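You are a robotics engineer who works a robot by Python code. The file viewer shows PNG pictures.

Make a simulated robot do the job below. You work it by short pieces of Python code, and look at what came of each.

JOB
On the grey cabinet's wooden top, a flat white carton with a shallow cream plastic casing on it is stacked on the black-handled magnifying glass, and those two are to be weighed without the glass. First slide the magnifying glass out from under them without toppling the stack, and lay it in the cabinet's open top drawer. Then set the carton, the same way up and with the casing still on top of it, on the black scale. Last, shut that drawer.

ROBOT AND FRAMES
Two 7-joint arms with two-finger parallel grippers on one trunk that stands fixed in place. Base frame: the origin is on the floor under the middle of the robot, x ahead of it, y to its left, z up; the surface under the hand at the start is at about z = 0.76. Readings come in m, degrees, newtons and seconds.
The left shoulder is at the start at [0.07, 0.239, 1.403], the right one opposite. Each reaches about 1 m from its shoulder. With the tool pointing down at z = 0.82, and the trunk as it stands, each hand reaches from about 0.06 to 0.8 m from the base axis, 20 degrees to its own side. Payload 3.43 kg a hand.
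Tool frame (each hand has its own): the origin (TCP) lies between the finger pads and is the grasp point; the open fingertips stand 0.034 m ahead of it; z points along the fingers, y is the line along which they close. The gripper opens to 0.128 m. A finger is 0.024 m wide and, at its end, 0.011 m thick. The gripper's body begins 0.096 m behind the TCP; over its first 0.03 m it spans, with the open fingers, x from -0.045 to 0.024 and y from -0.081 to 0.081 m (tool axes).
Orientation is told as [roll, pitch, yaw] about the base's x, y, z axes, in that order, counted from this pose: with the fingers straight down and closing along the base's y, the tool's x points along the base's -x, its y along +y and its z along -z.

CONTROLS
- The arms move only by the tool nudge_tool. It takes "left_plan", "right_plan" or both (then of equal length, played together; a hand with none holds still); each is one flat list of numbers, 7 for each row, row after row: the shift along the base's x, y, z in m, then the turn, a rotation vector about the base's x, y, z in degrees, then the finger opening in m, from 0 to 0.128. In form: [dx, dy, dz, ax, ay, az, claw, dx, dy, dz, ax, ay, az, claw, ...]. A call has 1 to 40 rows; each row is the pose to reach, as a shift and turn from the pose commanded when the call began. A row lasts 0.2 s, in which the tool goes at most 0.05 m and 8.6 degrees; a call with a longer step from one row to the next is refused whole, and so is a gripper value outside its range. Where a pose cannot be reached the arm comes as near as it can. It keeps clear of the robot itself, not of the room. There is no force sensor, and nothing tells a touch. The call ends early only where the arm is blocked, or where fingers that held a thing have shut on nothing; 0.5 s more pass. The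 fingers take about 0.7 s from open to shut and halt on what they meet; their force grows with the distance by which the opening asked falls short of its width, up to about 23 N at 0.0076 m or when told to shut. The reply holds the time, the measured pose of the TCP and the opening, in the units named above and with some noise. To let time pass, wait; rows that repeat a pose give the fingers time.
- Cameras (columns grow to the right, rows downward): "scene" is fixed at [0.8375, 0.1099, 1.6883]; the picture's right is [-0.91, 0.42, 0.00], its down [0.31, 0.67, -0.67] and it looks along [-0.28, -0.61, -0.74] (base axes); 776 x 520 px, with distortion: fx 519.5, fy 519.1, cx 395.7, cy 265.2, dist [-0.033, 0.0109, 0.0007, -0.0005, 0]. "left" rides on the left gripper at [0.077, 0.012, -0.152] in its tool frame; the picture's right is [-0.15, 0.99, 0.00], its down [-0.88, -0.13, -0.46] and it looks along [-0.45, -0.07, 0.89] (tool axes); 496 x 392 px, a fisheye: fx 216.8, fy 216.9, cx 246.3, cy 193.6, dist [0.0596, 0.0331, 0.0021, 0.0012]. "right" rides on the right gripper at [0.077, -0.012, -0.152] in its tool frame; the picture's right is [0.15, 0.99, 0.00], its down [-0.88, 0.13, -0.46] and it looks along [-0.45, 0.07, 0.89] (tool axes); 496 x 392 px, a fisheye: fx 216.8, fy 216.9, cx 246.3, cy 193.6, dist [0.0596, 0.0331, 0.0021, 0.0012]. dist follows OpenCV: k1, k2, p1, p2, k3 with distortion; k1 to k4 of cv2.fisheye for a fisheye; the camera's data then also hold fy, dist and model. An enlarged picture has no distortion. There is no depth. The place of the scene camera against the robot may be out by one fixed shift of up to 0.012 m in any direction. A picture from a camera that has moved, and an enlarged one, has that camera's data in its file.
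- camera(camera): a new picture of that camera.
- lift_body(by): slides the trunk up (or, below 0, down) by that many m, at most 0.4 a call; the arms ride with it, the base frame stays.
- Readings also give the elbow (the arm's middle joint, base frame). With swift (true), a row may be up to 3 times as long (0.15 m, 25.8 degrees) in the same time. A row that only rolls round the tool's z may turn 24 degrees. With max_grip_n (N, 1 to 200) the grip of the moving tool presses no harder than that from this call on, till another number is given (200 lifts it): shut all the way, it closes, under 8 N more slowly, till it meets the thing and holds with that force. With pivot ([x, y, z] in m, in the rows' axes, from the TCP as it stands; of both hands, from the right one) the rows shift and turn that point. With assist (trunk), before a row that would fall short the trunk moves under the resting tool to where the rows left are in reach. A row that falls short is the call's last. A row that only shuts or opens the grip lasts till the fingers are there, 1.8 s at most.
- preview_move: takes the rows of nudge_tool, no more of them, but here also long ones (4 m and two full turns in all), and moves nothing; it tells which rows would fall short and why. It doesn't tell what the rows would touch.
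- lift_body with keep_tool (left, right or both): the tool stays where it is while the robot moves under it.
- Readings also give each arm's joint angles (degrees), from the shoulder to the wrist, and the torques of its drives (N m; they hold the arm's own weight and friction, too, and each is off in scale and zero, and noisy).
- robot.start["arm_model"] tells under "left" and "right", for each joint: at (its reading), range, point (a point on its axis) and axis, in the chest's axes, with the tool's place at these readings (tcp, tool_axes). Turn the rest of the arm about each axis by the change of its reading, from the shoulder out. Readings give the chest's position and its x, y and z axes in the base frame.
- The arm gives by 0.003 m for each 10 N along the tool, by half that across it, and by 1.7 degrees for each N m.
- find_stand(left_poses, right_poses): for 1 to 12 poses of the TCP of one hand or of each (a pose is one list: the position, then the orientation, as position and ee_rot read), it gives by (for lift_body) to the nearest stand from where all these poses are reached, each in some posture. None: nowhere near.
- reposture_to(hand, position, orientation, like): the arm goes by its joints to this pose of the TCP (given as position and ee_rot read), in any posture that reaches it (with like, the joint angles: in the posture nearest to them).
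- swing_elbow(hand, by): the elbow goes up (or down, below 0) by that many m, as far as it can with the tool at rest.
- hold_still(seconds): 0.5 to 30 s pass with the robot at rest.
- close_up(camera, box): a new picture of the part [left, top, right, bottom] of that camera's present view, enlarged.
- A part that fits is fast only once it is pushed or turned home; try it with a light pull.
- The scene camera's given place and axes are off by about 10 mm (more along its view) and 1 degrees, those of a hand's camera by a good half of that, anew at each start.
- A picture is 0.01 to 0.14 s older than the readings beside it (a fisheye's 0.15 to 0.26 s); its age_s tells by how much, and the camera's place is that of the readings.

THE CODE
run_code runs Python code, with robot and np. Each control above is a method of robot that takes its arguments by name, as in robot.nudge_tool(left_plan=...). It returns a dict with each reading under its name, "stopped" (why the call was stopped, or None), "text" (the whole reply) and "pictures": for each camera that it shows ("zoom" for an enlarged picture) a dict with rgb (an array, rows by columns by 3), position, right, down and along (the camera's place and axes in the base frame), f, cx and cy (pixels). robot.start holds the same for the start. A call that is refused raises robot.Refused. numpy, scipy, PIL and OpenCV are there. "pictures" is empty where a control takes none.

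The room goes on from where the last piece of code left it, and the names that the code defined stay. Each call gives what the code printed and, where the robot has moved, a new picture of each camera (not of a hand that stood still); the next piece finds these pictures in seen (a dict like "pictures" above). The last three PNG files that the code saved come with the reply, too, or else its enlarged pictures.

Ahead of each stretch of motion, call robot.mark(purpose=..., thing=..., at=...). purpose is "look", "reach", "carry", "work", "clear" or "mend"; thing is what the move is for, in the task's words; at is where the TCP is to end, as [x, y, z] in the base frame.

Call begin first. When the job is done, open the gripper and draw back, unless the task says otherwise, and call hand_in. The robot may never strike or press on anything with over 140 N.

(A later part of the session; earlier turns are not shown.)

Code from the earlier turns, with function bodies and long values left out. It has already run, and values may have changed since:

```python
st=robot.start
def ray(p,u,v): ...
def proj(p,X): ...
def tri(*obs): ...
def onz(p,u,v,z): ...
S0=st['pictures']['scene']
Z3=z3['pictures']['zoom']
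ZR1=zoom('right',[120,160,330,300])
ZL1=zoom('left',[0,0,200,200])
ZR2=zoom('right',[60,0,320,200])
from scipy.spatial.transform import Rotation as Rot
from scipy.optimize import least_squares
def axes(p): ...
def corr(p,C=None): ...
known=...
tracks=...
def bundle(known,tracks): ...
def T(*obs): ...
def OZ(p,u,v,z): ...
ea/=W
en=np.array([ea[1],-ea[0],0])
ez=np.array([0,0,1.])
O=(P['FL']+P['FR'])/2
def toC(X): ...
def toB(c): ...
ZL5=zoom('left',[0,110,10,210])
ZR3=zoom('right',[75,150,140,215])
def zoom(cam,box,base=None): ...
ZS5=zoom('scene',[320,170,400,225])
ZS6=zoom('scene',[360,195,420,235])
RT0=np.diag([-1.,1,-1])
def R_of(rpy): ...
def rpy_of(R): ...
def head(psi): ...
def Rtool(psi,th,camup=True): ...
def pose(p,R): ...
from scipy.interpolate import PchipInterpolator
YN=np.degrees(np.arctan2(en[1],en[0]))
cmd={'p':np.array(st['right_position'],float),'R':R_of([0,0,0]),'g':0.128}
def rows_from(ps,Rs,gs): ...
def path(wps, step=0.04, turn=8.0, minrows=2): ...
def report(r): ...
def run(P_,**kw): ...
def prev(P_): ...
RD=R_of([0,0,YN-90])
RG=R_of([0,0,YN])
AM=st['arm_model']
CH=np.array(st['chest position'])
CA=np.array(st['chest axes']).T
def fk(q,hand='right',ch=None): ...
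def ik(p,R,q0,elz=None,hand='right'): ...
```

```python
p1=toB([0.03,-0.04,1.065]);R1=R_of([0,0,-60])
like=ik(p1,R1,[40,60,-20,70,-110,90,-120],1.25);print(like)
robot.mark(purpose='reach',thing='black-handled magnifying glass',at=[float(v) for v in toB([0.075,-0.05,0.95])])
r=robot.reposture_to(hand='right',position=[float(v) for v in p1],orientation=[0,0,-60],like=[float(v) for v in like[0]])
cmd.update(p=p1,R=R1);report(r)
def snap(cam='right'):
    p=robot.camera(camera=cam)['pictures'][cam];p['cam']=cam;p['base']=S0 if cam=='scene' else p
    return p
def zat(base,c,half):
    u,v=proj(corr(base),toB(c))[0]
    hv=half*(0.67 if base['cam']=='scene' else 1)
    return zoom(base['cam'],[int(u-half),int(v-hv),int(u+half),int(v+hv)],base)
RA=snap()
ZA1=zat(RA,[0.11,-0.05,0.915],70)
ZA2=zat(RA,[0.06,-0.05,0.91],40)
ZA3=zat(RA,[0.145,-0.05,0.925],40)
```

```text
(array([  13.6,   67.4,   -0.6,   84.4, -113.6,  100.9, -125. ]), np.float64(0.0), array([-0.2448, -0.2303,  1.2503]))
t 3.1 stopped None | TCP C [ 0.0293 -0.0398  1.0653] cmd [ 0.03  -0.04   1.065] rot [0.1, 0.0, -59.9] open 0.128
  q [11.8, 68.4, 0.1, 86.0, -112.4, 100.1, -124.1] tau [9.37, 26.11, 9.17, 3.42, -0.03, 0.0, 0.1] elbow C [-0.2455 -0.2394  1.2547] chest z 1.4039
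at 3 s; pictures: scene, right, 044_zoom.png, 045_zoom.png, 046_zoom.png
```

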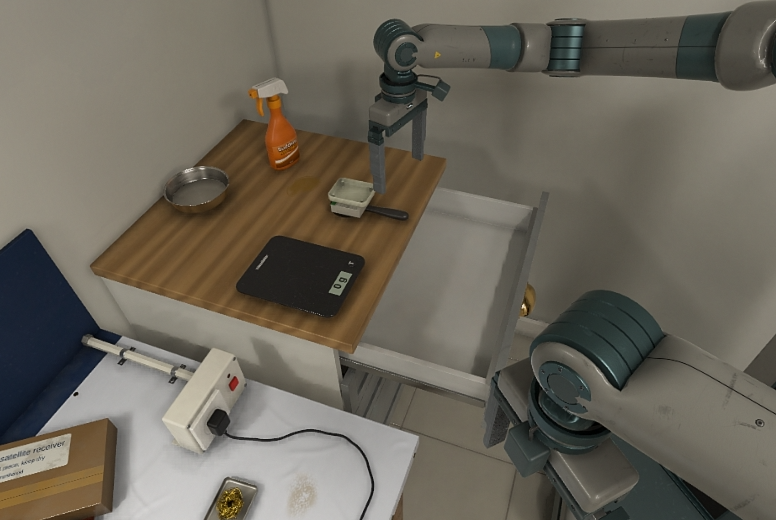

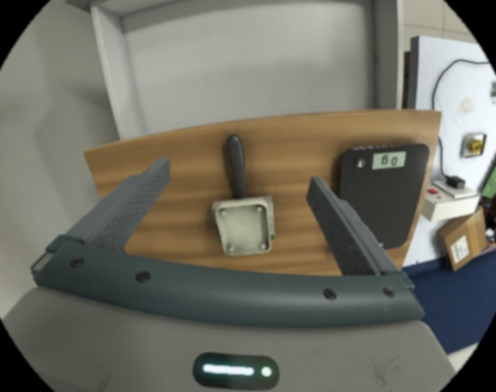

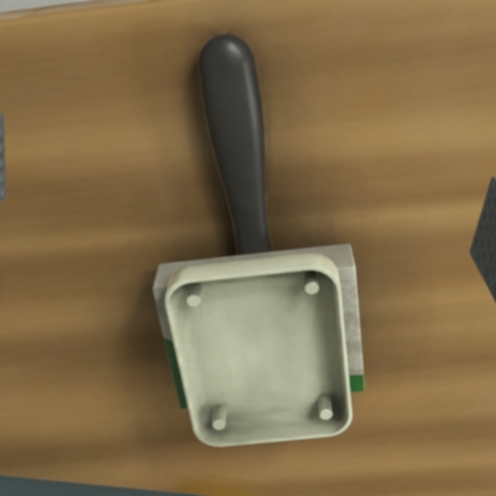

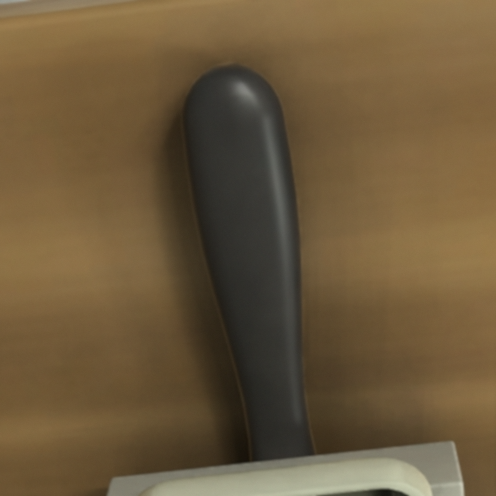

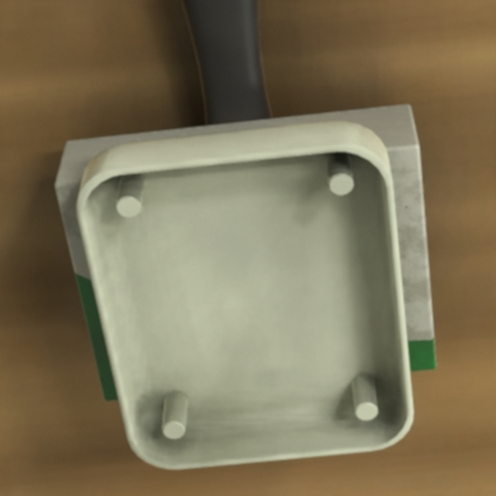

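```python
rA=r
ZA4=zoom('right',[60,0,240,180],RA)
ZA5=zoom('right',[300,0,470,200],RA)
ZS7=zoom('scene',[340,120,460,200])
```

```text
at 3 s; pictures: 048_zoom.png, 049_zoom.png, 050_zoom.png
```

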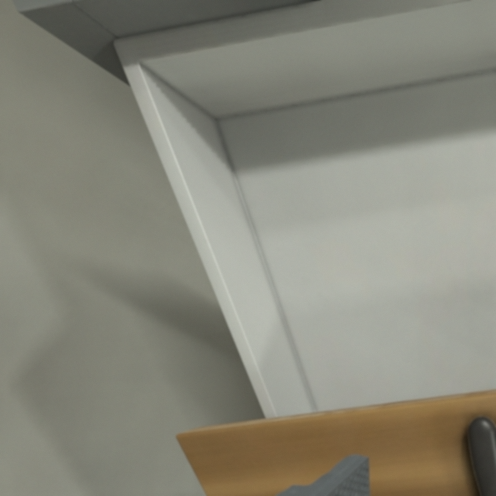

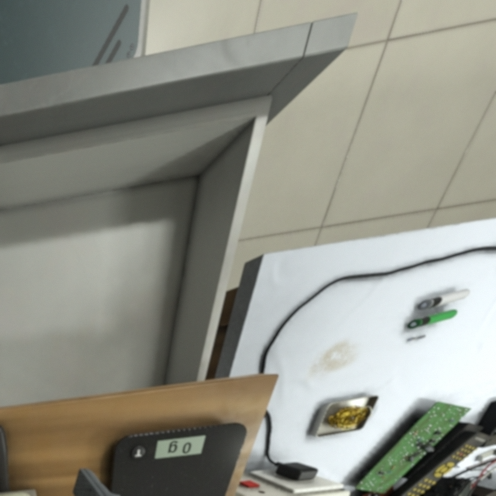

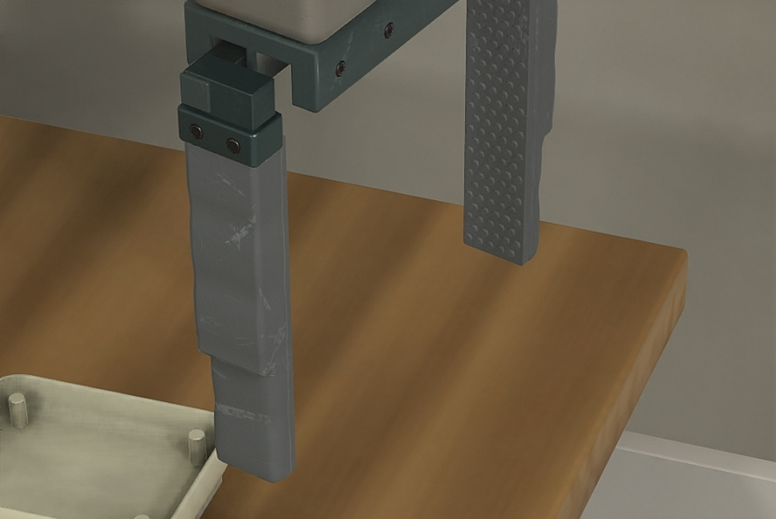

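```python
def tool(r,x,y,z): return np.array(r['right_position'])+R_of(r['right_ee_rot'])@np.array([x,y,z])
print(proj(corr(ZS7),[tool(rA,-0.012,-0.064,0.034),tool(rA,0.012,-0.064,0.034)]))
known+= [(ZS7,464,243,tool(rA,-0.012,-0.064,0.034)),(ZS7,523,265,tool(rA,0.012,-0.064,0.034))]
tracks['p1']=[(ZS5,223,106),(ZR3,103,348),(ZA3,174,429)]
tracks['p2']=[(ZS5,486,160),(ZR3,207,247),(ZA3,129,207)]
tracks['p3']=[(ZS5,406,285),(ZA3,342,182)]
tracks['p4']=[(ZS5,137,229),(ZA3,366,411)]
tracks['cNFT']=[(ZS5,381,383),(ZL5,64,265),(ZA3,419,144)]
tracks['cNFB']=[(ZS5,386,452),(ZL5,128,256),(ZA3,411,104)]
tracks['cNBT']=[(ZS5,109,325),(ZL5,79,361),(ZA3,437,369)]
tracks['cNBB']=[(ZS5,120,392),(ZL5,137,347)]
tracks['cFFT']=[(ZR3,188,193),(ZA3,55,184)]
tracks['cFFB']=[(ZR3,228,174),(ZA3,66,141),(ZS5,523,229)]
tracks['cFBT']=[(ZR3,86,295),(ZA3,105,401)]
tracks['FR']+=[(ZA4,176,435),(ZS7,688,250)]
tracks['FL']+=[(ZA5,279,374)]
tracks['dA']+=[(ZA5,153,459)];tracks['dB']+=[(ZA5,158,441)];tracks['dC']+=[(ZA5,206,435)];tracks['dD']+=[(ZA5,201,453)]
tracks['wt']+=[(ZA5,263,255)]
tracks['floorFar']=[(ZR2,279,162),(ZA4,218,119)]
tracks['sideFar']=[(ZA4,141,64),(ZR2,261,129)]
CAL,P,s=bundle(known,tracks)
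for k,c in CAL.items(): print(k,c[:3],np.degrees(c[3:]))
for k in P: print(k,toC(P[k]))
print(s.fun.round(1))
for z in (0.74,0.75,0.76): print(z,toC(OZ(ZA4,218,119,z)),toC(OZ(ZA4,316,408,z)),toC(OZ(ZA5,198,177,z)),toC(OZ(ZA5,165,381,z)),toC(OZ(Z3,458,146,z)),toC(OZ(Z3,320,113,z)),toC(OZ(ZL1,35,330,z)))
print('handle outline')
for l,rr in [((185,105),(283,105)),((186,150),(291,150)),((194,200),(298,200)),((206,250),(301,250)),((220,300),(302,300)),((233,350),(304,350)),((244,400),(307,400)),((251,455),(315,452))]:
    a=toC(OZ(ZA2,*l,0.906));b=toC(OZ(ZA2,*rr,0.906));print(a,b,'mid',(a[1]+b[1])/2,'w',b[1]-a[1])
print('end',toC(OZ(ZA2,230,65,0.906)),'edge',toC(OZ(ZA1,5,14,0.897)),toC(OZ(ZA1,150,2,0.897)))
```

```text
[[469.1357 238.1224]
 [529.3783 261.75  ]]
scene [-0.0059  0.0053  0.0064] [ 1.331  -0.252   0.7441]
right [ 0.0057 -0.0002  0.0093] [ 0.41   -0.3109  0.5527]
left [ 0.0038  0.0009 -0.0072] [ 0.1378 -0.1179 -0.5297]
dA [0.0862 0.1587 0.9159]
dB [0.0615 0.1594 0.9164]
dC [0.0606 0.2196 0.9166]
dD [0.085  0.2198 0.9169]
FL [-0.0001  0.3056  0.8968]
wt [-0.1511  0.3668  0.7568]
df1 [-0.2569 -0.2985  0.8665]
df2 [-0.2726 -0.2993  0.8665]
FR [-0.0009 -0.308   0.9005]
p1 [ 0.183  -0.0754  0.948 ]
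p2 [ 0.1142 -0.0755  0.9492]
p3 [ 0.1137 -0.0252  0.9491]
p4 [ 0.1837 -0.0256  0.9474]
cNFT [ 0.1137 -0.0057  0.935 ]
cNFB [ 0.1137 -0.0055  0.9142]
cNBT [ 0.1832 -0.0057  0.9339]
cNBB [ 0.1832 -0.0066  0.9127]
cFFT [ 0.1143 -0.0951  0.9345]
cFFB [ 0.1137 -0.095   0.9137]
cFBT [ 0.1834 -0.0951  0.9334]
floorFar [-0.241  -0.2517  0.7628]
sideFar [-0.2465 -0.2614  0.8264]
[-0.5  0.3  0.6  0.1 -1.3 -0.4 -0.7  0.7  1.2 -0.7  0.9  1.4  0.8 -0.  -0.8  0.  -0.2 -0.5  0.4  0.7  0.2 -0.5 -0.2  0.8  0.1 -0.7  0.8 -0.5  1.2
 -0.  -0.2 -0.3  0.3 -0.6 -0.9 -0.1  0.8 -0.2 -0.2  0.3 -0.3 -0.2  0.4  0.3 -0.3  0.2  0.4 -0.1  0.2 -0.2 -0.2  0.9 -0.4 -0.  -0.5  0.1 -0.2 -0.2
  0.2 -0.4  0.2 -0.1 -0.3  1.1 -1.1 -0.2  0.7  0.5 -0.5 -0.1 -0.2 -0.5  0.8  0.1 -0.9 -0.2  0.  -0.6  0.5  0.1 -0.4  0.3 -0.3 -0.   0.2 -0.2 -0.1
 -0.1  1.1 -0.4 -0.6  0.1 -1.  -0.2  0.4  0.3  0.4 -0.1 -0.2  0.5 -0.2 -0.   0.3  0.4 -0.4 -0.   0.4  0.3  0.   0.2  0.2  0.2 -0.   0.1 -0.4  0.
 -0.1  0.3 -0.1 -0.3 -0.3 -0.3  0.  -0.1  0.  -0.1  0.3 -0.1  0.   0.5 -0.1 -0.2  0.2 -0.4  0.1  0.1 -0.  -0.   0.  -0.  -0.4 -0.4  0.4 -0.1 -0.
 -0.1 -0.2 -0.1  0.2 -0.1 -0.7 -0.4  0.5 -0.3  0.  -0.  -0.1 -0.  -0.5  0.4  0.5  1.3 -0.3  0.7  1.  -0.   1.6  0.7 -0.5  0.9  0.6  0.1 -1.2  0.2
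 -0.2 -0.9]
0.74 [-0.2511 -0.2638  0.74  ] [ 0.0102 -0.2647  0.74  ] [-0.2487  0.2629  0.74  ] [0.0075 0.2646 0.74  ] [-0.2087 -0.277   0.74  ] [ 0.0325 -0.2829  0.74  ] [ 0.1093 -0.2895  0.74  ]
0.75 [-0.2466 -0.2588  0.75  ] [ 0.009  -0.2596  0.75  ] [-0.2444  0.2569  0.75  ] [0.0064 0.2585 0.75  ] [-0.2093 -0.2657  0.75  ] [ 0.0293 -0.2714  0.75  ] [ 0.1004 -0.2752  0.75  ]
0.76 [-0.2422 -0.2537  0.76  ] [ 0.0079 -0.2545  0.76  ] [-0.2399  0.2507  0.76  ] [0.0054 0.2523 0.76  ] [-0.21   -0.2544  0.76  ] [ 0.0261 -0.2601  0.76  ] [ 0.0913 -0.2611  0.76  ]
handle outline
[ 0.0222 -0.0611  0.906 ] [ 0.025  -0.0384  0.906 ] mid -0.04975 w 0.022700000000000005
[ 0.0327 -0.0626  0.906 ] [ 0.0357 -0.0379  0.906 ] mid -0.05025 w 0.0247
[ 0.045  -0.0627  0.906 ] [ 0.048  -0.0378  0.906 ] mid -0.05025 w 0.024900000000000005
[ 0.0578 -0.0618  0.906 ] [ 0.0606 -0.0387  0.906 ] mid -0.05025 w 0.023100000000000002
[ 0.0711 -0.0603  0.906 ] [ 0.0737 -0.0401  0.906 ] mid -0.050199999999999995 w 0.020200000000000003
[ 0.0849 -0.0592  0.906 ] [ 0.0872 -0.0412  0.906 ] mid -0.0502 w 0.018000000000000002
[ 0.0992 -0.0584  0.906 ] [ 0.1013 -0.0422  0.906 ] mid -0.0503 w 0.0162
[ 0.1155 -0.0588  0.906 ] [ 0.1167 -0.042   0.906 ] mid -0.0504 w 0.016799999999999995
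end [ 0.0145 -0.0493  0.906 ] edge [-0.0031 -0.1403  0.897 ] [-0.0004 -0.079   0.897 ]
at 3 s; pictures: none, as the robot has not moved
```

```python
def tiltn(deg,R): # lean so that the fingers point toward +n
    return Rot.from_rotvec(-ea*np.radians(deg)).as_matrix()@R
RDt=tiltn(3,RD);print(RDt[:,2]@en, RDt[:,1]@en, RDt[:,1][2])
def tcp_from_tip(c,R): return toB(c)-0.034*R[:,2]
Pth=path([(tcp_from_tip([0.0805,-0.0502,0.965],RDt),RDt,0.013)])
prev(Pth)
rB=run(Pth)
RB=snap()
ZB1=zat(RB,[0.11,-0.05,0.915],100)
ZB2=zat(RB,[0.07,-0.05,0.925],55)
ZB3=zat(RB,[0.155,-0.04,0.925],55)
```

```text
0.052335956242943835 0.9986295347545738 0.052335956242943835
11 every row is in reach
t 5.8 stopped None | TCP C [ 0.0792 -0.0498  0.9984] cmd [ 0.0787 -0.0502  0.999 ] rot [3.0, -0.1, -134.7] open 0.0131
  q [17.9, 57.4, 3.5, 72.7, -128.9, 97.9, -62.3] tau [10.7, 24.07, 7.26, 5.57, -0.12, -0.16, 0.11] elbow C [-0.2458 -0.1865  1.1949] chest z 1.4038
at 6 s; pictures: scene, right, 054_zoom.png, 055_zoom.png, 056_zoom.png
```

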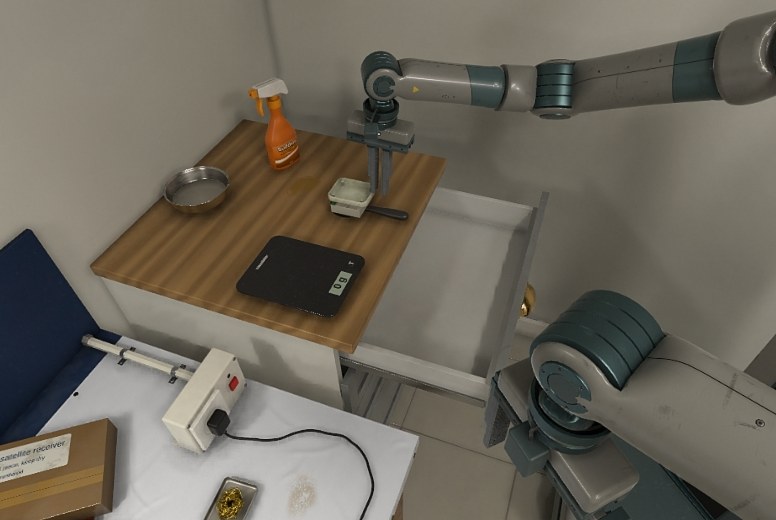

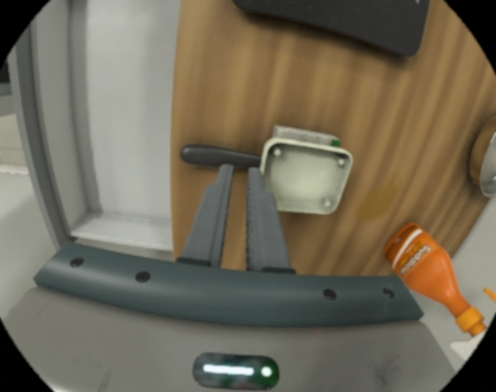

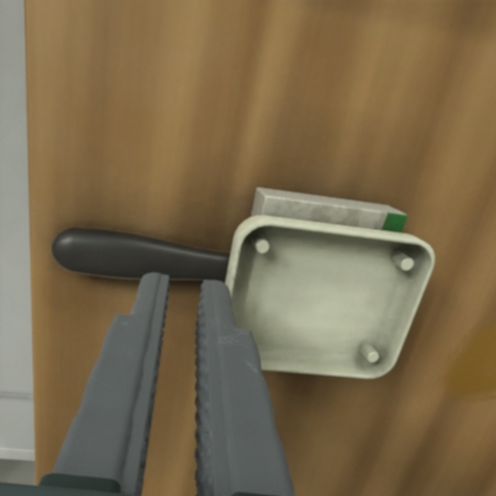

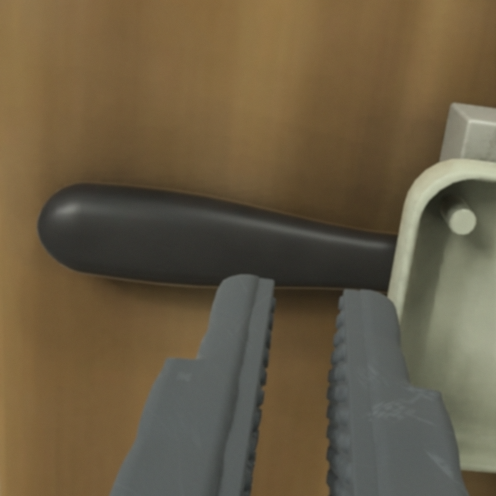

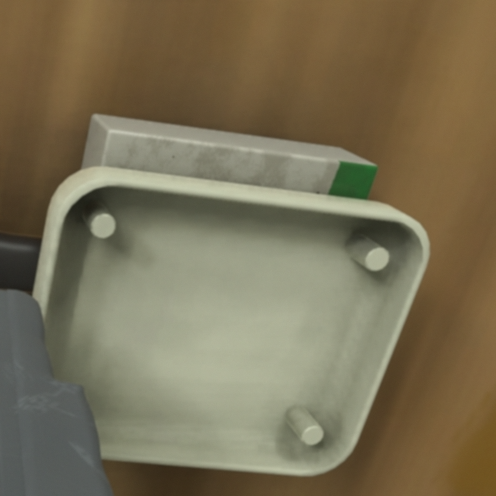

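```python
new={'p1':(ZB3,311,434),'p3':(ZB3,102,225),'p4':(ZB3,376,259),'cNFT':(ZB3,109,130),'cNFB':(ZB3,93,114),'cNBT':(ZB3,377,165),'cNBB':(ZB3,345,148)}
for k,o in new.items():
    print(k,proj(corr(ZB3),P[k])[0],o[1:]);tracks[k].append(o)
CAL,P,s=bundle(known,tracks)
for k,c in CAL.items(): print(k,c[:3],np.degrees(c[3:]))
for k in P: print(k,toC(P[k]))
print(np.abs(s.fun).max())
def ona(p,u,v,a):
    o,d=ray(corr(p),u,v);return toC(o+d*(a-(o-O)@ea)/(d@ea))
for u,t,b in [(90,183,274),(150,189,281),(200,196,286),(300,218,288)]:
    print(u,'centre',ona(ZB2,u,(t+b)/2,-0.0503),toC(OZ(ZB2,u,t,0.908)),toC(OZ(ZB2,u,b,0.908)))
for u,t,b in [(550,200,331),(450,183,314),(350,166,287),(250,152,254),(150,136,224)]:
    print('S',u,'centre',ona(ZS6,u,(t+b)/2,-0.0503))
print('finger outer edges',ona(ZB2,218,285,-0.038),ona(ZB2,394,303,-0.038),'inner',ona(ZB2,273,281,-0.038),ona(ZB2,343,290,-0.038),'step',ona(ZB2,440,393,-0.038),ona(ZB2,410,385,-0.038))
print('casing front',toC(OZ(ZB2,400,230,0.949)),toC(OZ(ZB2,390,290,0.949)))
print('edge',toC(OZ(ZB1,30,255,0.897)))
print('lens',[toC(OZ(ZS5,*uv,0.900)) for uv in [(135,397),(170,428),(215,444),(260,448),(300,444),(325,437)]],toC(OZ(ZS5,109,320,0.912)),toC(OZ(ZS5,116,295,0.912)))
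print('lens L',[toC(OZ(ZL5,*uv,0.900)) for uv in [(76,215),(110,238),(145,268),(162,300),(158,324),(140,336)]])
```

```text
p1 [317.2422 430.0129] (311, 434)
p3 [105.8128 218.2117] (102, 225)
p4 [382.8849 252.5456] (376, 259)
cNFT [111.4875 122.1031] (109, 130)
cNFB [ 96.0756 106.9939] (93, 114)
cNBT [383.2945 158.254 ] (377, 165)
cNBB [345.2833 144.8507] (345, 148)
scene [-0.0061  0.0085  0.0096] [ 1.5484 -0.1919  0.6923]
right [ 0.0046 -0.0014  0.0079] [ 0.3171 -0.1295  0.5046]
left [ 0.0042  0.0011 -0.0072] [ 0.2281 -0.2239 -0.5268]
dA [0.0847 0.1585 0.9173]
dB [0.0601 0.1592 0.9179]
dC [0.0591 0.2194 0.9181]
dD [0.0833 0.2197 0.9184]
FL [-0.0017  0.3054  0.8985]
wt [-0.1521  0.366   0.7594]
df1 [-0.2569 -0.2976  0.8694]
df2 [-0.2725 -0.2984  0.8693]
FR [-0.002  -0.3061  0.9033]
p1 [ 0.1809 -0.0752  0.9497]
p2 [ 0.1127 -0.0755  0.9505]
p3 [ 0.1122 -0.0253  0.9504]
p4 [ 0.1813 -0.0255  0.9494]
cNFT [ 0.1124 -0.006   0.9364]
cNFB [ 0.1122 -0.0058  0.9157]
cNBT [ 0.1811 -0.0057  0.9356]
cNBB [ 0.1817 -0.0058  0.9151]
cFFT [ 0.1128 -0.095   0.936 ]
cFFB [ 0.1123 -0.0948  0.9152]
cFBT [ 0.1826 -0.095   0.9339]
floorFar [-0.2412 -0.2519  0.7633]
sideFar [-0.2467 -0.2615  0.827 ]
2.1957767373561334
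90 centre [ 0.0255 -0.0503  0.9096] [ 0.025  -0.0388  0.908 ] [ 0.0256 -0.0635  0.908 ]
150 centre [ 0.041  -0.0503  0.9091] [ 0.0402 -0.0383  0.908 ] [ 0.0416 -0.0635  0.908 ]
200 centre [ 0.0541 -0.0503  0.9092] [ 0.0532 -0.0386  0.908 ] [ 0.055  -0.0634  0.908 ]
300 centre [ 0.0808 -0.0503  0.9094] [ 0.0797 -0.0411  0.908 ] [ 0.0822 -0.0607  0.908 ]
S 550 centre [ 0.0266 -0.0503  0.9102]
S 450 centre [ 0.0451 -0.0503  0.9089]
S 350 centre [ 0.0638 -0.0503  0.9087]
S 250 centre [ 0.0826 -0.0503  0.9088]
S 150 centre [ 0.1016 -0.0503  0.9089]
finger outer edges [ 0.0612 -0.038   0.9736] [ 0.0967 -0.038   0.9725] inner [ 0.0721 -0.038   0.9677] [ 0.0866 -0.038   0.9683] step [ 0.0997 -0.038   1.0121] [ 0.0949 -0.038   1.0102]
casing front [ 0.0994 -0.0295  0.949 ] [ 0.0997 -0.0437  0.949 ]
edge [-0.0023 -0.0606  0.897 ]
lens [array([ 0.1857, -0.0204,  0.9   ]), array([ 0.1727, -0.0126,  0.9   ]), array([ 0.16  , -0.0108,  0.9   ]), array([ 0.1491, -0.0131,  0.9   ]), array([ 0.1406, -0.0176,  0.9   ]), array([ 0.1358, -0.022 ,  0.9   ])] [ 0.1968 -0.0323  0.912 ] [ 0.1992 -0.0416  0.912 ]
lens L [array([ 0.121 , -0.0492,  0.9   ]), array([ 0.1262, -0.0346,  0.9   ]), array([ 0.1365, -0.0192,  0.9   ]), array([ 0.1553, -0.0121,  0.9   ]), array([ 0.1761, -0.0148,  0.9   ]), array([ 0.1928, -0.0241,  0.9   ])]
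at 6 s; pictures: none, as the robot has not moved
```

```python
def avg(n=8):
    rs=[robot.camera(camera='left') for _ in range(n)]
    if 'right_position' not in rs[0]: return None
    p=np.mean([x['right_position'] for x in rs],0);t=np.mean([x['right_joint torques'] for x in rs],0);e=np.mean([x['right_ee_rot'] for x in rs],0)
    print('avg err',toC(p)-toC(cmd['p']),'sd',np.std([x['right_position'] for x in rs],0),'rot',e.round(2),'tau',t.round(2),'clock',rs[-1]['clock'])
    return p,t
print(avg())
robot.mark(purpose='reach',thing='black-handled magnifying glass',at=[float(v) for v in tcp_from_tip([0.0785,-0.0504,0.916],RDt)])
rC=run(path([(tcp_from_tip([0.0785,-0.0504,0.95],RDt),RDt,0.013),(tcp_from_tip([0.0785,-0.0504,0.916],RDt),RDt,0.013)],step=0.013))
avg()
RC=snap()
ZC1=zat(RC,[0.09,-0.05,0.925],70)
ZC2=zoom('scene',[310,160,430,240])
```

```text
None
t 7.2 stopped None | TCP C [ 0.0758 -0.0507  0.9522] cmd [ 0.0767 -0.0504  0.95  ] rot [2.8, -0.2, -134.7] open 0.0131
  q [16.9, 54.8, 2.4, 69.0, -130.8, 93.2, -63.9] tau [10.41, 22.3, 5.79, 4.55, -0.18, -0.31, 0.04] elbow C [-0.2514 -0.1767  1.177 ] chest z 1.4029
at 7 s; pictures: scene, right, 076_zoom.png, 077_zoom.png
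```

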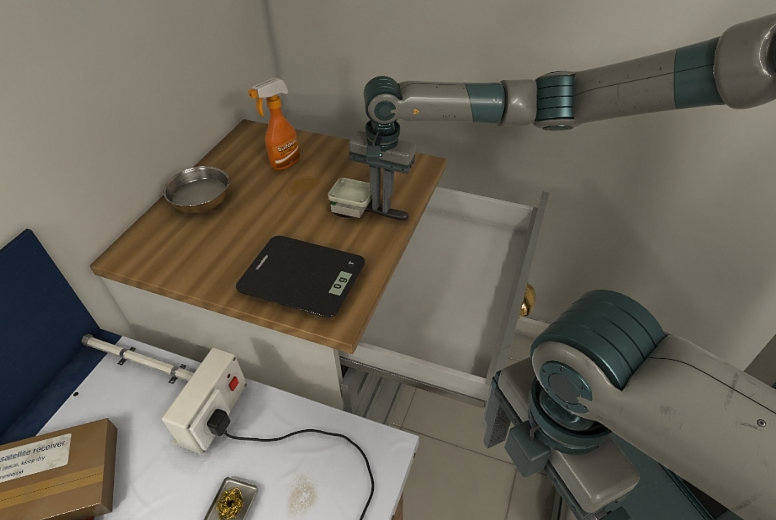

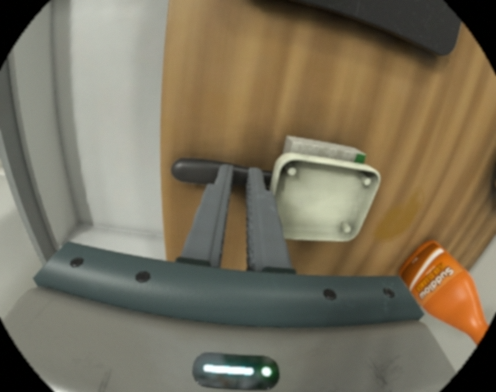

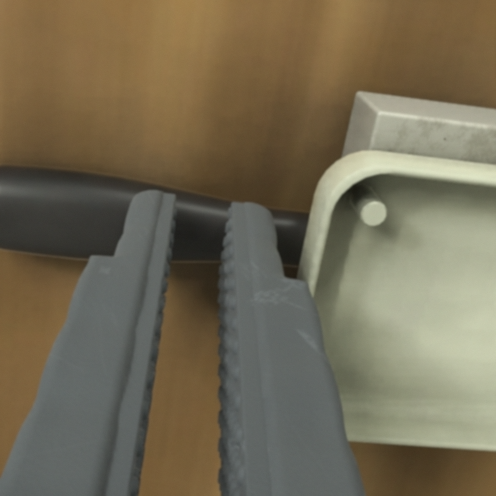

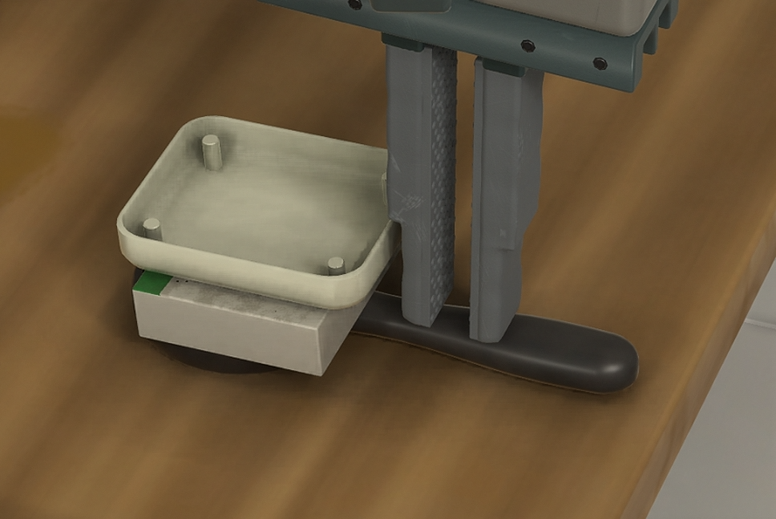

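```python
robot.mark(purpose='work',thing='black-handled magnifying glass',at=[float(v) for v in tcp_from_tip([0.072,-0.0504,0.9145],RDt)])
p0=cmd['p'].copy();pe=tcp_from_tip([0.0775,-0.0504,0.9158],RDt)
n=5
rD=run(([p0+(pe-p0)*(i+1)/n for i in range(n)],[RDt]*n,[0.013+0.038*(i+1)/n for i in range(n)]))
RD_=snap()
ZD1=zat(RD_,[0.09,-0.05,0.925],110)
ZD2=zoom('scene',[310,160,430,240])
```

```text
t 9.5 stopped None | TCP C [ 0.0744 -0.05    0.9532] cmd [ 0.0757 -0.0504  0.9498] rot [2.6, 0.0, -134.8] open 0.051
  q [16.8, 55.0, 2.5, 68.9, -130.4, 93.2, -64.0] tau [8.91, 22.0, 5.55, 3.93, -0.22, -0.15, 0.11] elbow C [-0.2541 -0.1783  1.1777] chest z 1.4028
at 10 s; pictures: scene, right, 081_zoom.png, 082_zoom.png
```

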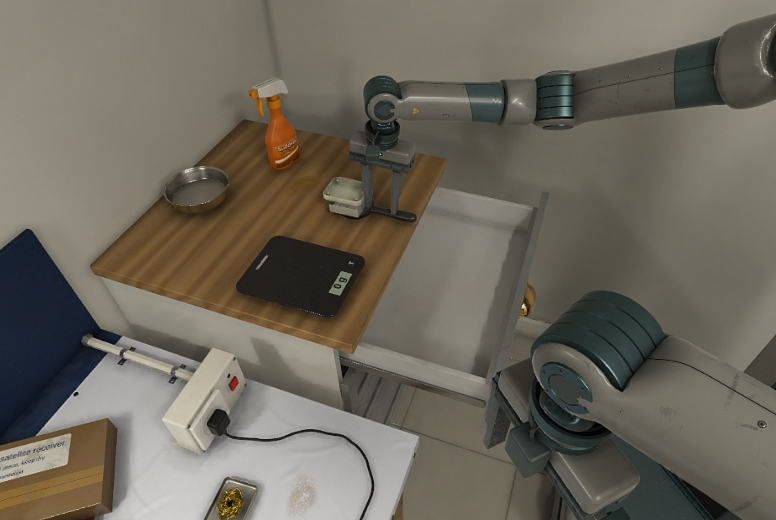

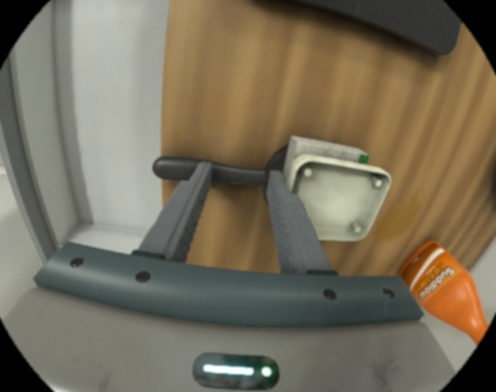

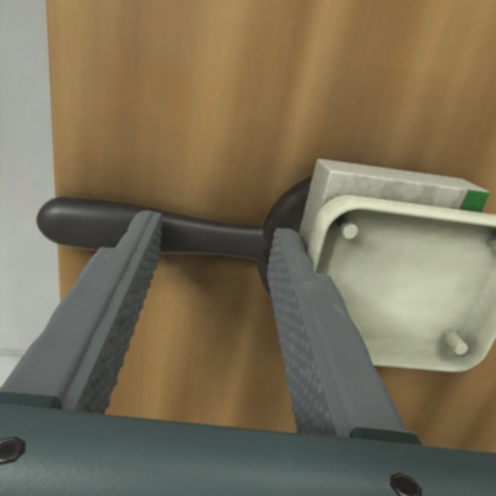

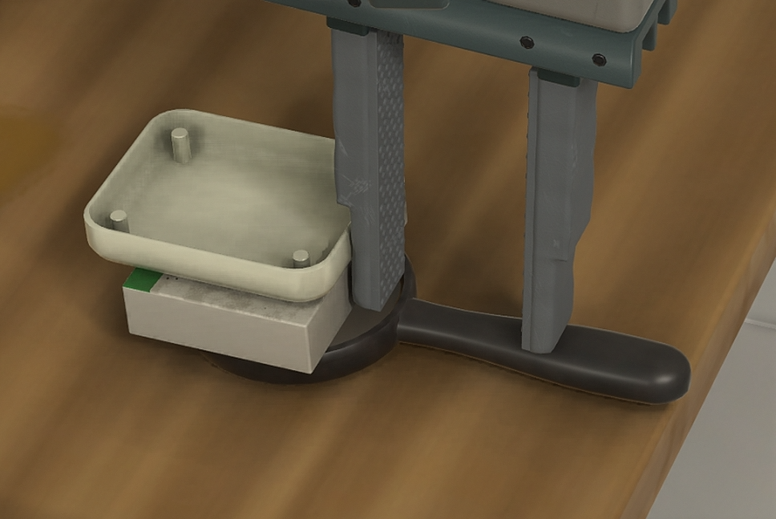

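```python
print('carton NFT',toC(OZ(ZD2,307,326,0.936)),'was',toC(OZ(ZC2,318,326,0.936)))
print('carton NBT',toC(OZ(ZD2,123,287,0.9355)),'was',toC(OZ(ZC2,133,290,0.9355)))
print('posts',toC(OZ(ZD2,301,255,0.95)),toC(OZ(ZD2,119,215,0.95)),'was',toC(OZ(ZC2,336,262,0.95)),toC(OZ(ZC2,152,223,0.95)))
print('handle end',toC(OZ(ZD2,691,372,0.909)),'was',toC(OZ(ZC2,639,362,0.909)))
print('hand cam: carton NFT',toC(OZ(ZD1,330,171,0.936)),'NBT',toC(OZ(ZD1,489,191,0.9355)),'end',toC(OZ(ZD1,38,220,0.909)),'lens front',toC(OZ(ZD1,262,240,0.914)),'edge',toC(OZ(ZD1,56,190,0.9)))
print('B tip',toC(tool(rD,0,-0.0255-0.010,0.034)),toC(tool(rD,0,-0.0255,0.034)),'A tip',toC(tool(rD,0,0.0255+0.010,0.034)))
ZD3=zoom('scene',[320,175,390,225])
ZD4=zat(RD_,[0.11,-0.04,0.925],45)
```

```text
carton NFT [ 0.1164 -0.0062  0.936 ] was [ 0.1129 -0.0074  0.936 ]
carton NBT [ 0.185  -0.0051  0.9355] was [ 0.1811 -0.0047  0.9355]
posts [ 0.1257 -0.0251  0.95  ] [ 0.1941 -0.0247  0.95  ] was [ 0.1129 -0.0256  0.95  ] [ 0.1813 -0.0244  0.95  ]
handle end [-0.0054 -0.0564  0.909 ] was [ 0.0134 -0.0554  0.909 ]
hand cam: carton NFT [ 0.1158 -0.0052  0.936 ] NBT [ 0.1835 -0.0047  0.9355] end [-0.0065 -0.0508  0.909 ] lens front [ 0.0988 -0.046   0.914 ] edge [-0.0006 -0.0381  0.9   ]
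B tip [ 0.0405 -0.0501  0.9176] [ 0.0505 -0.05    0.9181] A tip [ 0.1114 -0.05    0.9208]
at 10 s; pictures: 084_zoom.png, 085_zoom.png
```

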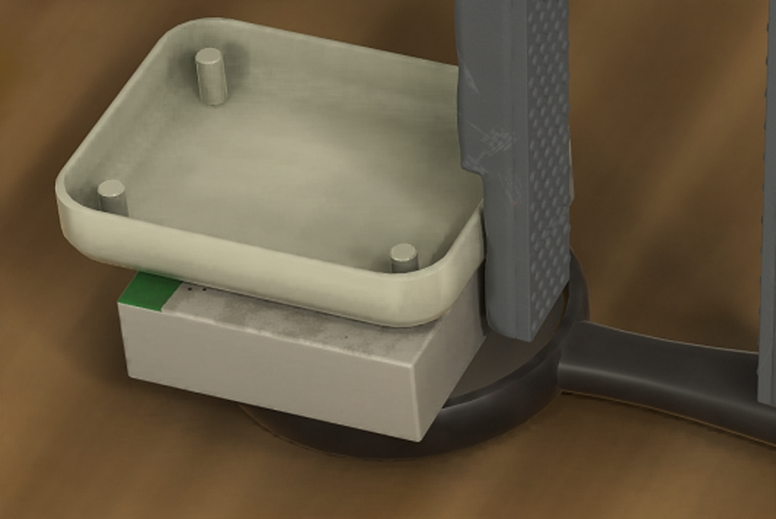

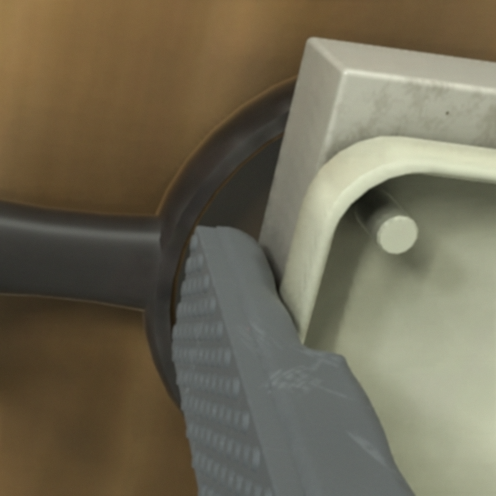

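```python
import itertools,time
def sim(cases,Tt=1.5,dt=5e-5):
    C={k:np.array([c[k] for c in cases],float) for k in cases[0]};N=len(cases)
    mu=C['mu'];one=np.ones(N)
    def body(x,z,w,h,m): return dict(p=(x+1j*z)*one,th=0*one,v=0j*one,w=0*one,hw=w/2,hh=h/2,m=m*one,I=m*(w*w+h*h)/12*one)
    H=0.0145
    car=body(0.1505,H+0.0105,0.069,0.021,C['mc']);cas=body(0.160,H+0.021+0.007,0.092,0.014,0.022);cas['I']*=1.2
    gl=body(0.1395,H/2,0.081,H,1);fi=body(0.106,0.021+0.05,0.02,0.1,1);fi2=body(0.104,0.021+0.05,0.02,0.1,1);tb=body(0.15,-0.05,1,0.1,1)
    cons=[(gl,0.0385+1j*(H/2-0.002),0.002,car,mu),(car,-0.0345-0.0105j,0,gl,mu),(car,-0.0345-0.0105j,0,tb,mu),(car,0.0345-0.0105j,0,tb,mu),
      (car,-0.034+0.0105j,0,cas,mu),(car,0.0345+0.0105j,0,cas,mu),(cas,-0.043-0.006j,0.001,car,mu),(cas,0.046-0.007j,0,tb,mu),
      (fi,0.007-0.044j,0.003,car,C['muf']),(car,-0.0345-0.0105j,0,fi2,C['muf']),(cas,-0.046-0.005j,0,fi2,C['muf']),(cas,-0.046+0.007j,0,fi2,C['muf'])]
    stt=[0*one for _ in cons];mx=0*one;k=4000;c=5
    for i in range(int(Tt/dt)):
        t=i*dt-0.03;on=(t>0)&(t<C['T'])
        gl['v']=-C['dg']/C['T']*on+0j;fi['v']=fi2['v']=C['da']/C['T']*on+0j
        for b in(car,cas,gl,fi,fi2,tb): b['F']=-9.81j*b['m'];b['M']=0*one;b['e']=np.exp(1j*b['th'])
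        for j,(a,pt,rad,b,m_) in enumerate(cons):
            X=a['p']+a['e']*pt;L=(X-b['p'])/b['e']
            dx=np.abs(L.real)-b['hw'];dz=np.abs(L.imag)-b['hh']
            out=(dx>0)&(dz>0);dd=np.where(out,np.hypot(dx,dz),np.maximum(dx,dz));pen=rad-dd
            if pen.max()<=0: stt[j]=0*one;continue
            nl=np.where(out,(np.sign(L.real)*dx+1j*np.sign(L.imag)*dz)/np.maximum(dd,1e-12),np.where(dx>dz,np.sign(L.real),1j*np.sign(L.imag)))
            nn=nl*b['e'];X=X-nn*rad;ra=X-a['p'];rb=X-b['p']
            vr=(a['v']+1j*a['w']*ra-b['v']-1j*b['w']*rb)/nn
            fn=np.maximum(0,k*pen-c*vr.real)*(pen>0);lim=m_*fn
            stt[j]=np.clip(stt[j]-k*vr.imag*dt,-lim,lim);ft=np.clip(stt[j]-c*vr.imag,-lim,lim)
            F=(fn+1j*ft)*nn
            a['F']=a['F']+F;a['M']=a['M']+(ra.conj()*F).imag;b['F']=b['F']-F;b['M']=b['M']-(rb.conj()*F).imag
        for b in(car,cas): b['v']=b['v']+b['F']/b['m']*dt;b['w']=b['w']+b['M']/b['I']*dt
        for b in(car,cas,gl,fi,fi2): b['p']=b['p']+b['v']*dt;b['th']=b['th']+b['w']*dt
        mx=np.maximum(mx,np.maximum(np.abs(car['th']),np.abs(cas['th'])))
    return np.degrees(mx),((cas['p']-car['p'])/car['e']).real*1000,(car['p'].real-0.147)*1000,np.degrees(car['th']),np.degrees(cas['th'])
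strat={'part fast':(0.033,0.022,0.35),'part slow':(0.033,0.022,1.0),'full fast':(0.033,0.034,0.4),'full slow':(0.033,0.034,1.0),'still fast':(0.068,0.0,0.4),'still slow':(0.068,0,1.0)}
par=list(itertools.product((0.25,0.35,0.5,0.8),(0.03,0.1),(1.0,)))
cases=[dict(dg=a,da=b,T=c,mu=m,mc=mc,muf=f) for a,b,c in strat.values() for m,mc,f in par]
t0=time.time();out=sim(cases,Tt=1.3,dt=1e-4);print(time.time()-t0,par)
for i,n in enumerate(strat):
    sl=slice(i*len(par),(i+1)*len(par));print(n)
    for nm,o in zip(('max tilt','casing offset','carton shift','carton end tilt','casing end tilt'),out): print('   ',nm,o[sl].round(0))
```

```text
8.579248905181885 [(0.25, 0.03, 1.0), (0.25, 0.1, 1.0), (0.35, 0.03, 1.0), (0.35, 0.1, 1.0), (0.5, 0.03, 1.0), (0.5, 0.1, 1.0), (0.8, 0.03, 1.0), (0.8, 0.1, 1.0)]
part fast
    max tilt [20. 21. 18. 18. 17. 17. 15. 15.]
    casing offset [72. 77. 22. 27. 13. 13. 11. 11.]
    carton shift [26. 25. 26. 26. 26. 26. 25. 25.]
    carton end tilt [-14. -14. -14. -14. -14. -14. -14. -14.]
    casing end tilt [-14. -13. -14. -14. -14. -14. -14. -14.]
part slow
    max tilt [153. 134.  24.  26.  19.  19.  16.  15.]
    casing offset [144. 112.  45.  37.  14.  14.  10.  10.]
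    carton shift [25. 25. 25. 25. 25. 25. 25. 24.]
    carton end tilt [-14. -14. -14. -14. -14. -14. -14. -14.]
    casing end tilt [153. 134. -21. -25. -14. -14. -14. -15.]
full fast
    max tilt [20. 22. 17. 18. 17. 17. 15. 15.]
    casing offset [67. 77. 23. 24. 19. 18. 12. 15.]
    carton shift [37. 38. 38. 39. 36. 39. 36. 37.]
    carton end tilt [-0. -0. -0. -0. -0. -0. -0. -0.]
    casing end tilt [-16. -14.  -0.  -0.  -0.  -0.  -0.  -0.]
full slow
    max tilt [149.  21.  20.  20.  18.  19.  16.  15.]
    casing offset [112.  80.  31.  33.  15.  18.  11.  10.]
    carton shift [37. 38. 36. 36. 36. 37. 36. 36.]
    carton end tilt [ -0.  -0. -12.  -0.  -9.  -0. -14. -13.]
    casing end tilt [149. -13. -12.  -0.  -9.  -0. -14. -13.]
still fast
    max tilt [24. 22. 17. 18. 16. 17. 15. 15.]
    casing offset [62. 61. 18. 22. 13. 14. 10. 11.]
    carton shift [3. 3. 2. 2. 2. 2. 2. 2.]
    carton end tilt [ -0.  -0.  -0.  -0. -10.  -0. -12.  -8.]
    casing end tilt [-17. -17.  -0.  -0. -10.  -0. -12.  -8.]
still slow
    max tilt [21. 21. 20. 20. 18. 18. 16. 15.]
    casing offset [80. 79. 29. 29. 14. 15. 11. 10.]
    carton shift [2. 4. 2. 3. 2. 3. 2. 2.]
    carton end tilt [ -0.  -0.  -9.  -0. -12.  -0. -13. -14.]
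    casing end tilt [-13. -13.  -9.  -0. -12.  -0. -13. -14.]
at 10 s; pictures: none, as the robot has not moved
```

```python
import inspect
def sim2(cases,Tt=0.9,dt=5e-5):
    C={k:np.array([c[k] for c in cases],float) for k in cases[0]};N=len(cases)
    mu=C['mu'];one=np.ones(N)
    def body(x,z,w,h,m): return dict(p=(x+1j*z)*one,th=0*one,v=0j*one,w=0*one,hw=w/2,hh=h/2,m=m*one,I=m*(w*w+h*h)/12*one)
    H=0.0145
    car=body(0.1495,H+0.0105,0.069,0.021,C['mc']);cas=body(0.1595,H+0.021+0.007,0.093,0.014,0.023);cas['I']*=1.2
    gl=body(0.1395,H/2,0.081,H,1);fi=body(0,0,0.02,0.1,1);tb=body(0.15,-0.05,1,0.1,1)
    fi['th']=-np.radians(C['lean']);fi['p']=(0.1125-np.maximum(0,C['lean'])*0.0005+1j*C['zt'])+np.exp(1j*fi['th'])*(-0.01+0.05j)
    cons=[(gl,0.0385+1j*(H/2-0.002),0.002,car,mu),(car,-0.0345-0.0105j,0,gl,mu),(car,-0.0345-0.0105j,0,tb,mu),(car,0.0345-0.0105j,0,tb,mu),
      (car,0.0345+0.0105j,0,cas,mu),(cas,-0.043-0.006j,0.001,car,mu),(cas,0.046-0.007j,0,tb,mu),
      (fi,0.008-0.048j,0.002,car,C['muf']),(car,-0.0345-0.0105j,0,fi,C['muf']),(car,-0.0345+0.0105j,0,fi,C['muf']),(cas,-0.0465-0.005j,0,fi,C['muf']),(cas,-0.0465+0.007j,0,fi,C['muf'])]
    stt=[0*one for _ in cons];mx=0*one;k=3000;c=3
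    for i in range(int(Tt/dt)):
        t=i*dt-0.03;on=(t>0)&(t<C['T'])
        gl['v']=-C['dg']/C['T']*on+0j;fi['v']=C['da']/C['T']*on+0j
        for b in(car,cas,gl,fi,tb): b['F']=-9.81j*b['m'];b['M']=0*one;b['e']=np.exp(1j*b['th'])
        for j,(a,pt,rad,b,m_) in enumerate(cons):
            X=a['p']+a['e']*pt;L=(X-b['p'])/b['e']
            dx=np.abs(L.real)-b['hw'];dz=np.abs(L.imag)-b['hh']
            out=(dx>0)&(dz>0);dd=np.where(out,np.hypot(dx,dz),np.maximum(dx,dz));pen=rad-dd
            if pen.max()<=0: stt[j]=0*one;continue
            nl=np.where(out,(np.sign(L.real)*dx+1j*np.sign(L.imag)*dz)/np.maximum(dd,1e-12),np.where(dx>dz,np.sign(L.real),1j*np.sign(L.imag)))
            nn=nl*b['e'];X=X-nn*rad;ra=X-a['p'];rb=X-b['p']
            vr=(a['v']+1j*a['w']*ra-b['v']-1j*b['w']*rb)/nn
            fn=np.maximum(0,k*pen-c*vr.real)*(pen>0);lim=m_*fn
            stt[j]=np.clip(stt[j]-k*vr.imag*dt,-lim,lim);ft=np.clip(stt[j]-c*vr.imag,-lim,lim)
            F=(fn+1j*ft)*nn
            a['F']=a['F']+F;a['M']=a['M']+(ra.conj()*F).imag;b['F']=b['F']-F;b['M']=b['M']-(rb.conj()*F).imag
        for b in(car,cas): b['v']=b['v']+b['F']/b['m']*dt;b['w']=b['w']+b['M']/b['I']*dt
        for b in(car,cas,gl,fi): b['p']=b['p']+b['v']*dt;b['th']=b['th']+b['w']*dt
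        mx=np.maximum(mx,np.maximum(np.abs(car['th']),np.abs(cas['th'])))
    return np.degrees(mx),((cas['p']-car['p'])/car['e']).real*1000,(car['p'].real-0.147)*1000,np.degrees(car['th']),np.degrees(cas['th'])
mus=(0.3,0.35,0.4,0.5,0.6,0.8)
grp=list(itertools.product((-2.6,3.5),(0.6,1.2),(0.008,0.02,0.05)))
cases=[dict(dg=0.035,da=0.04,T=0.42,mu=m,mc=mc,muf=f,lean=l,zt=0.021) for l,f,mc in grp for m in mus]
out=sim2(cases);print(mus)
for i,g in enumerate(grp):
    sl=slice(i*len(mus),(i+1)*len(mus));print(g,'tilt',out[0][sl].round(0),'offset',out[1][sl].round(0),'end',out[4][sl].round(0))
ZD5=zoom('scene',[350,192,380,220])
ZD6=zat(RD_,[0.113,-0.038,0.93],22)
```

```text
(0.3, 0.35, 0.4, 0.5, 0.6, 0.8)
(-2.6, 0.6, 0.008) tilt [23. 18. 18. 18. 17. 17.] offset [52. 27. 23. 15. 14. 12.] end [-20.  -3.  -1.  -0.  -3.  -6.]
(-2.6, 0.6, 0.02) tilt [25. 18. 18. 18. 17. 17.] offset [53. 28. 25. 19. 18. 13.] end [-19.  -0.  -0.  -0.  -0.  -4.]
(-2.6, 0.6, 0.05) tilt [23. 18. 18. 18. 18. 17.] offset [52. 28. 25. 23. 18. 14.] end [-19.  -0.  -0.  -0.  -0.  -2.]
(-2.6, 1.2, 0.008) tilt [16. 16. 16. 15. 15. 14.] offset [30. 22. 19. 14. 12. 12.] end [-1. -0. -0. -0. -0. -1.]
(-2.6, 1.2, 0.02) tilt [17. 16. 16. 15. 15. 14.] offset [32. 25. 20. 17. 14. 13.] end [-0. -0. -0. -0. -0. -0.]
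(-2.6, 1.2, 0.05) tilt [17. 17. 16. 15. 15. 14.] offset [27. 24. 23. 16. 16. 15.] end [-0. -0. -0. -0. -0. -2.]
(3.5, 0.6, 0.008) tilt [22. 19. 19. 19. 19. 18.] offset [57. 31. 26. 19. 18. 13.] end [-18.  -9.  -7.  -7.  -8. -11.]
(3.5, 0.6, 0.02) tilt [21. 19. 19. 19. 19. 18.] offset [57. 32. 27. 21. 18. 15.] end [-18.  -0.  -0.  -0.  -2.  -8.]
(3.5, 0.6, 0.05) tilt [23. 19. 19. 19. 19. 18.] offset [58. 34. 28. 22. 18. 16.] end [-18.  -0.  -0.  -0.  -0.  -0.]
(3.5, 1.2, 0.008) tilt [26. 17. 17. 16. 15. 14.] offset [53. 27. 24. 16. 16. 13.] end [-19.  -6.  -1.  -0.  -0.  -0.]
(3.5, 1.2, 0.02) tilt [27. 17. 17. 16. 15. 14.] offset [47. 29. 25. 18. 16. 15.] end [-21.  -0.  -0.  -0.  -0.  -0.]
(3.5, 1.2, 0.05) tilt [17. 17. 17. 16. 15. 14.] offset [31. 28. 23. 23. 17. 16.] end [-0. -0. -0. -0. -0. -0.]
at 10 s; pictures: 086_zoom.png, 087_zoom.png
```

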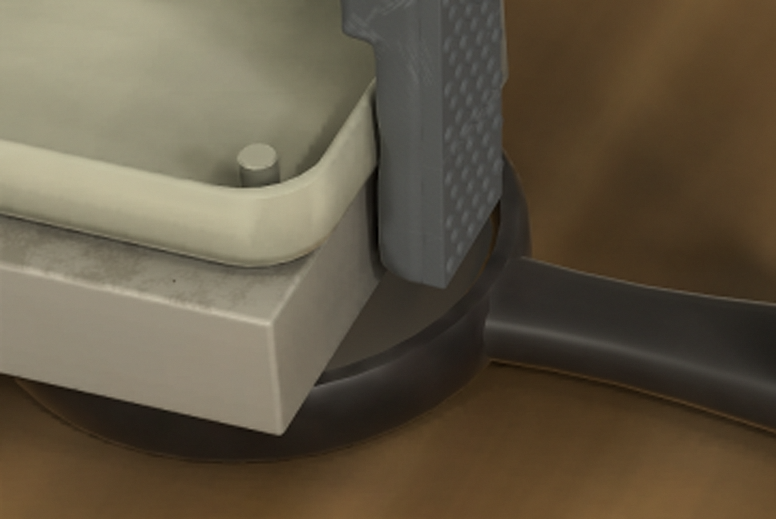

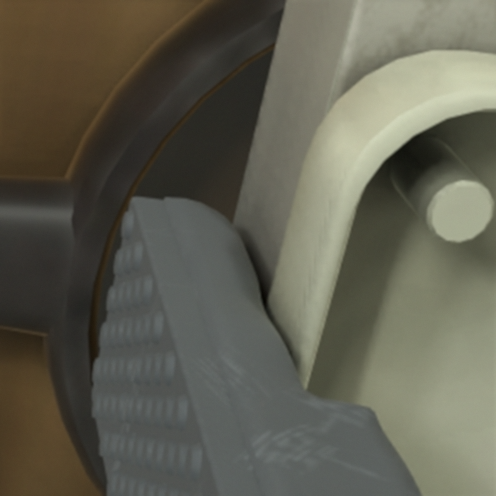

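```python
RD2=tiltn(3.5,RD);A0=-0.0504
tp=lambda n,z,R=RD2: tcp_from_tip([n,A0,z],R)
rows=[(tp(0.0765,0.9225,RDt),RDt,0.051),(tp(0.078,0.9235),RD2,0.040),(tp(0.083,0.9235),RD2,0.024),(tp(0.0885,0.921),RD2,0.024),(tp(0.089,0.917),RD2,0.024),(tp(0.089,0.914),RD2,0.024)]
rE=run(tuple(zip(*rows)))
RE=snap()
ZE1=zat(RE,[0.09,-0.05,0.925],110)
ZE2=zoom('scene',[310,160,430,240])
```

```text
t 11.1 stopped None | TCP C [ 0.0868 -0.0516  0.9507] cmd [ 0.0869 -0.0504  0.9479] rot [3.6, -0.1, -134.7] open 0.024
  q [18.6, 54.9, 1.1, 66.4, -131.0, 91.6, -65.2] tau [10.09, 21.32, 5.38, 4.27, -0.17, -0.29, 0.01] elbow C [-0.2483 -0.1708  1.181 ] chest z 1.4029
at 11 s; pictures: scene, right, 090_zoom.png, 091_zoom.png
```

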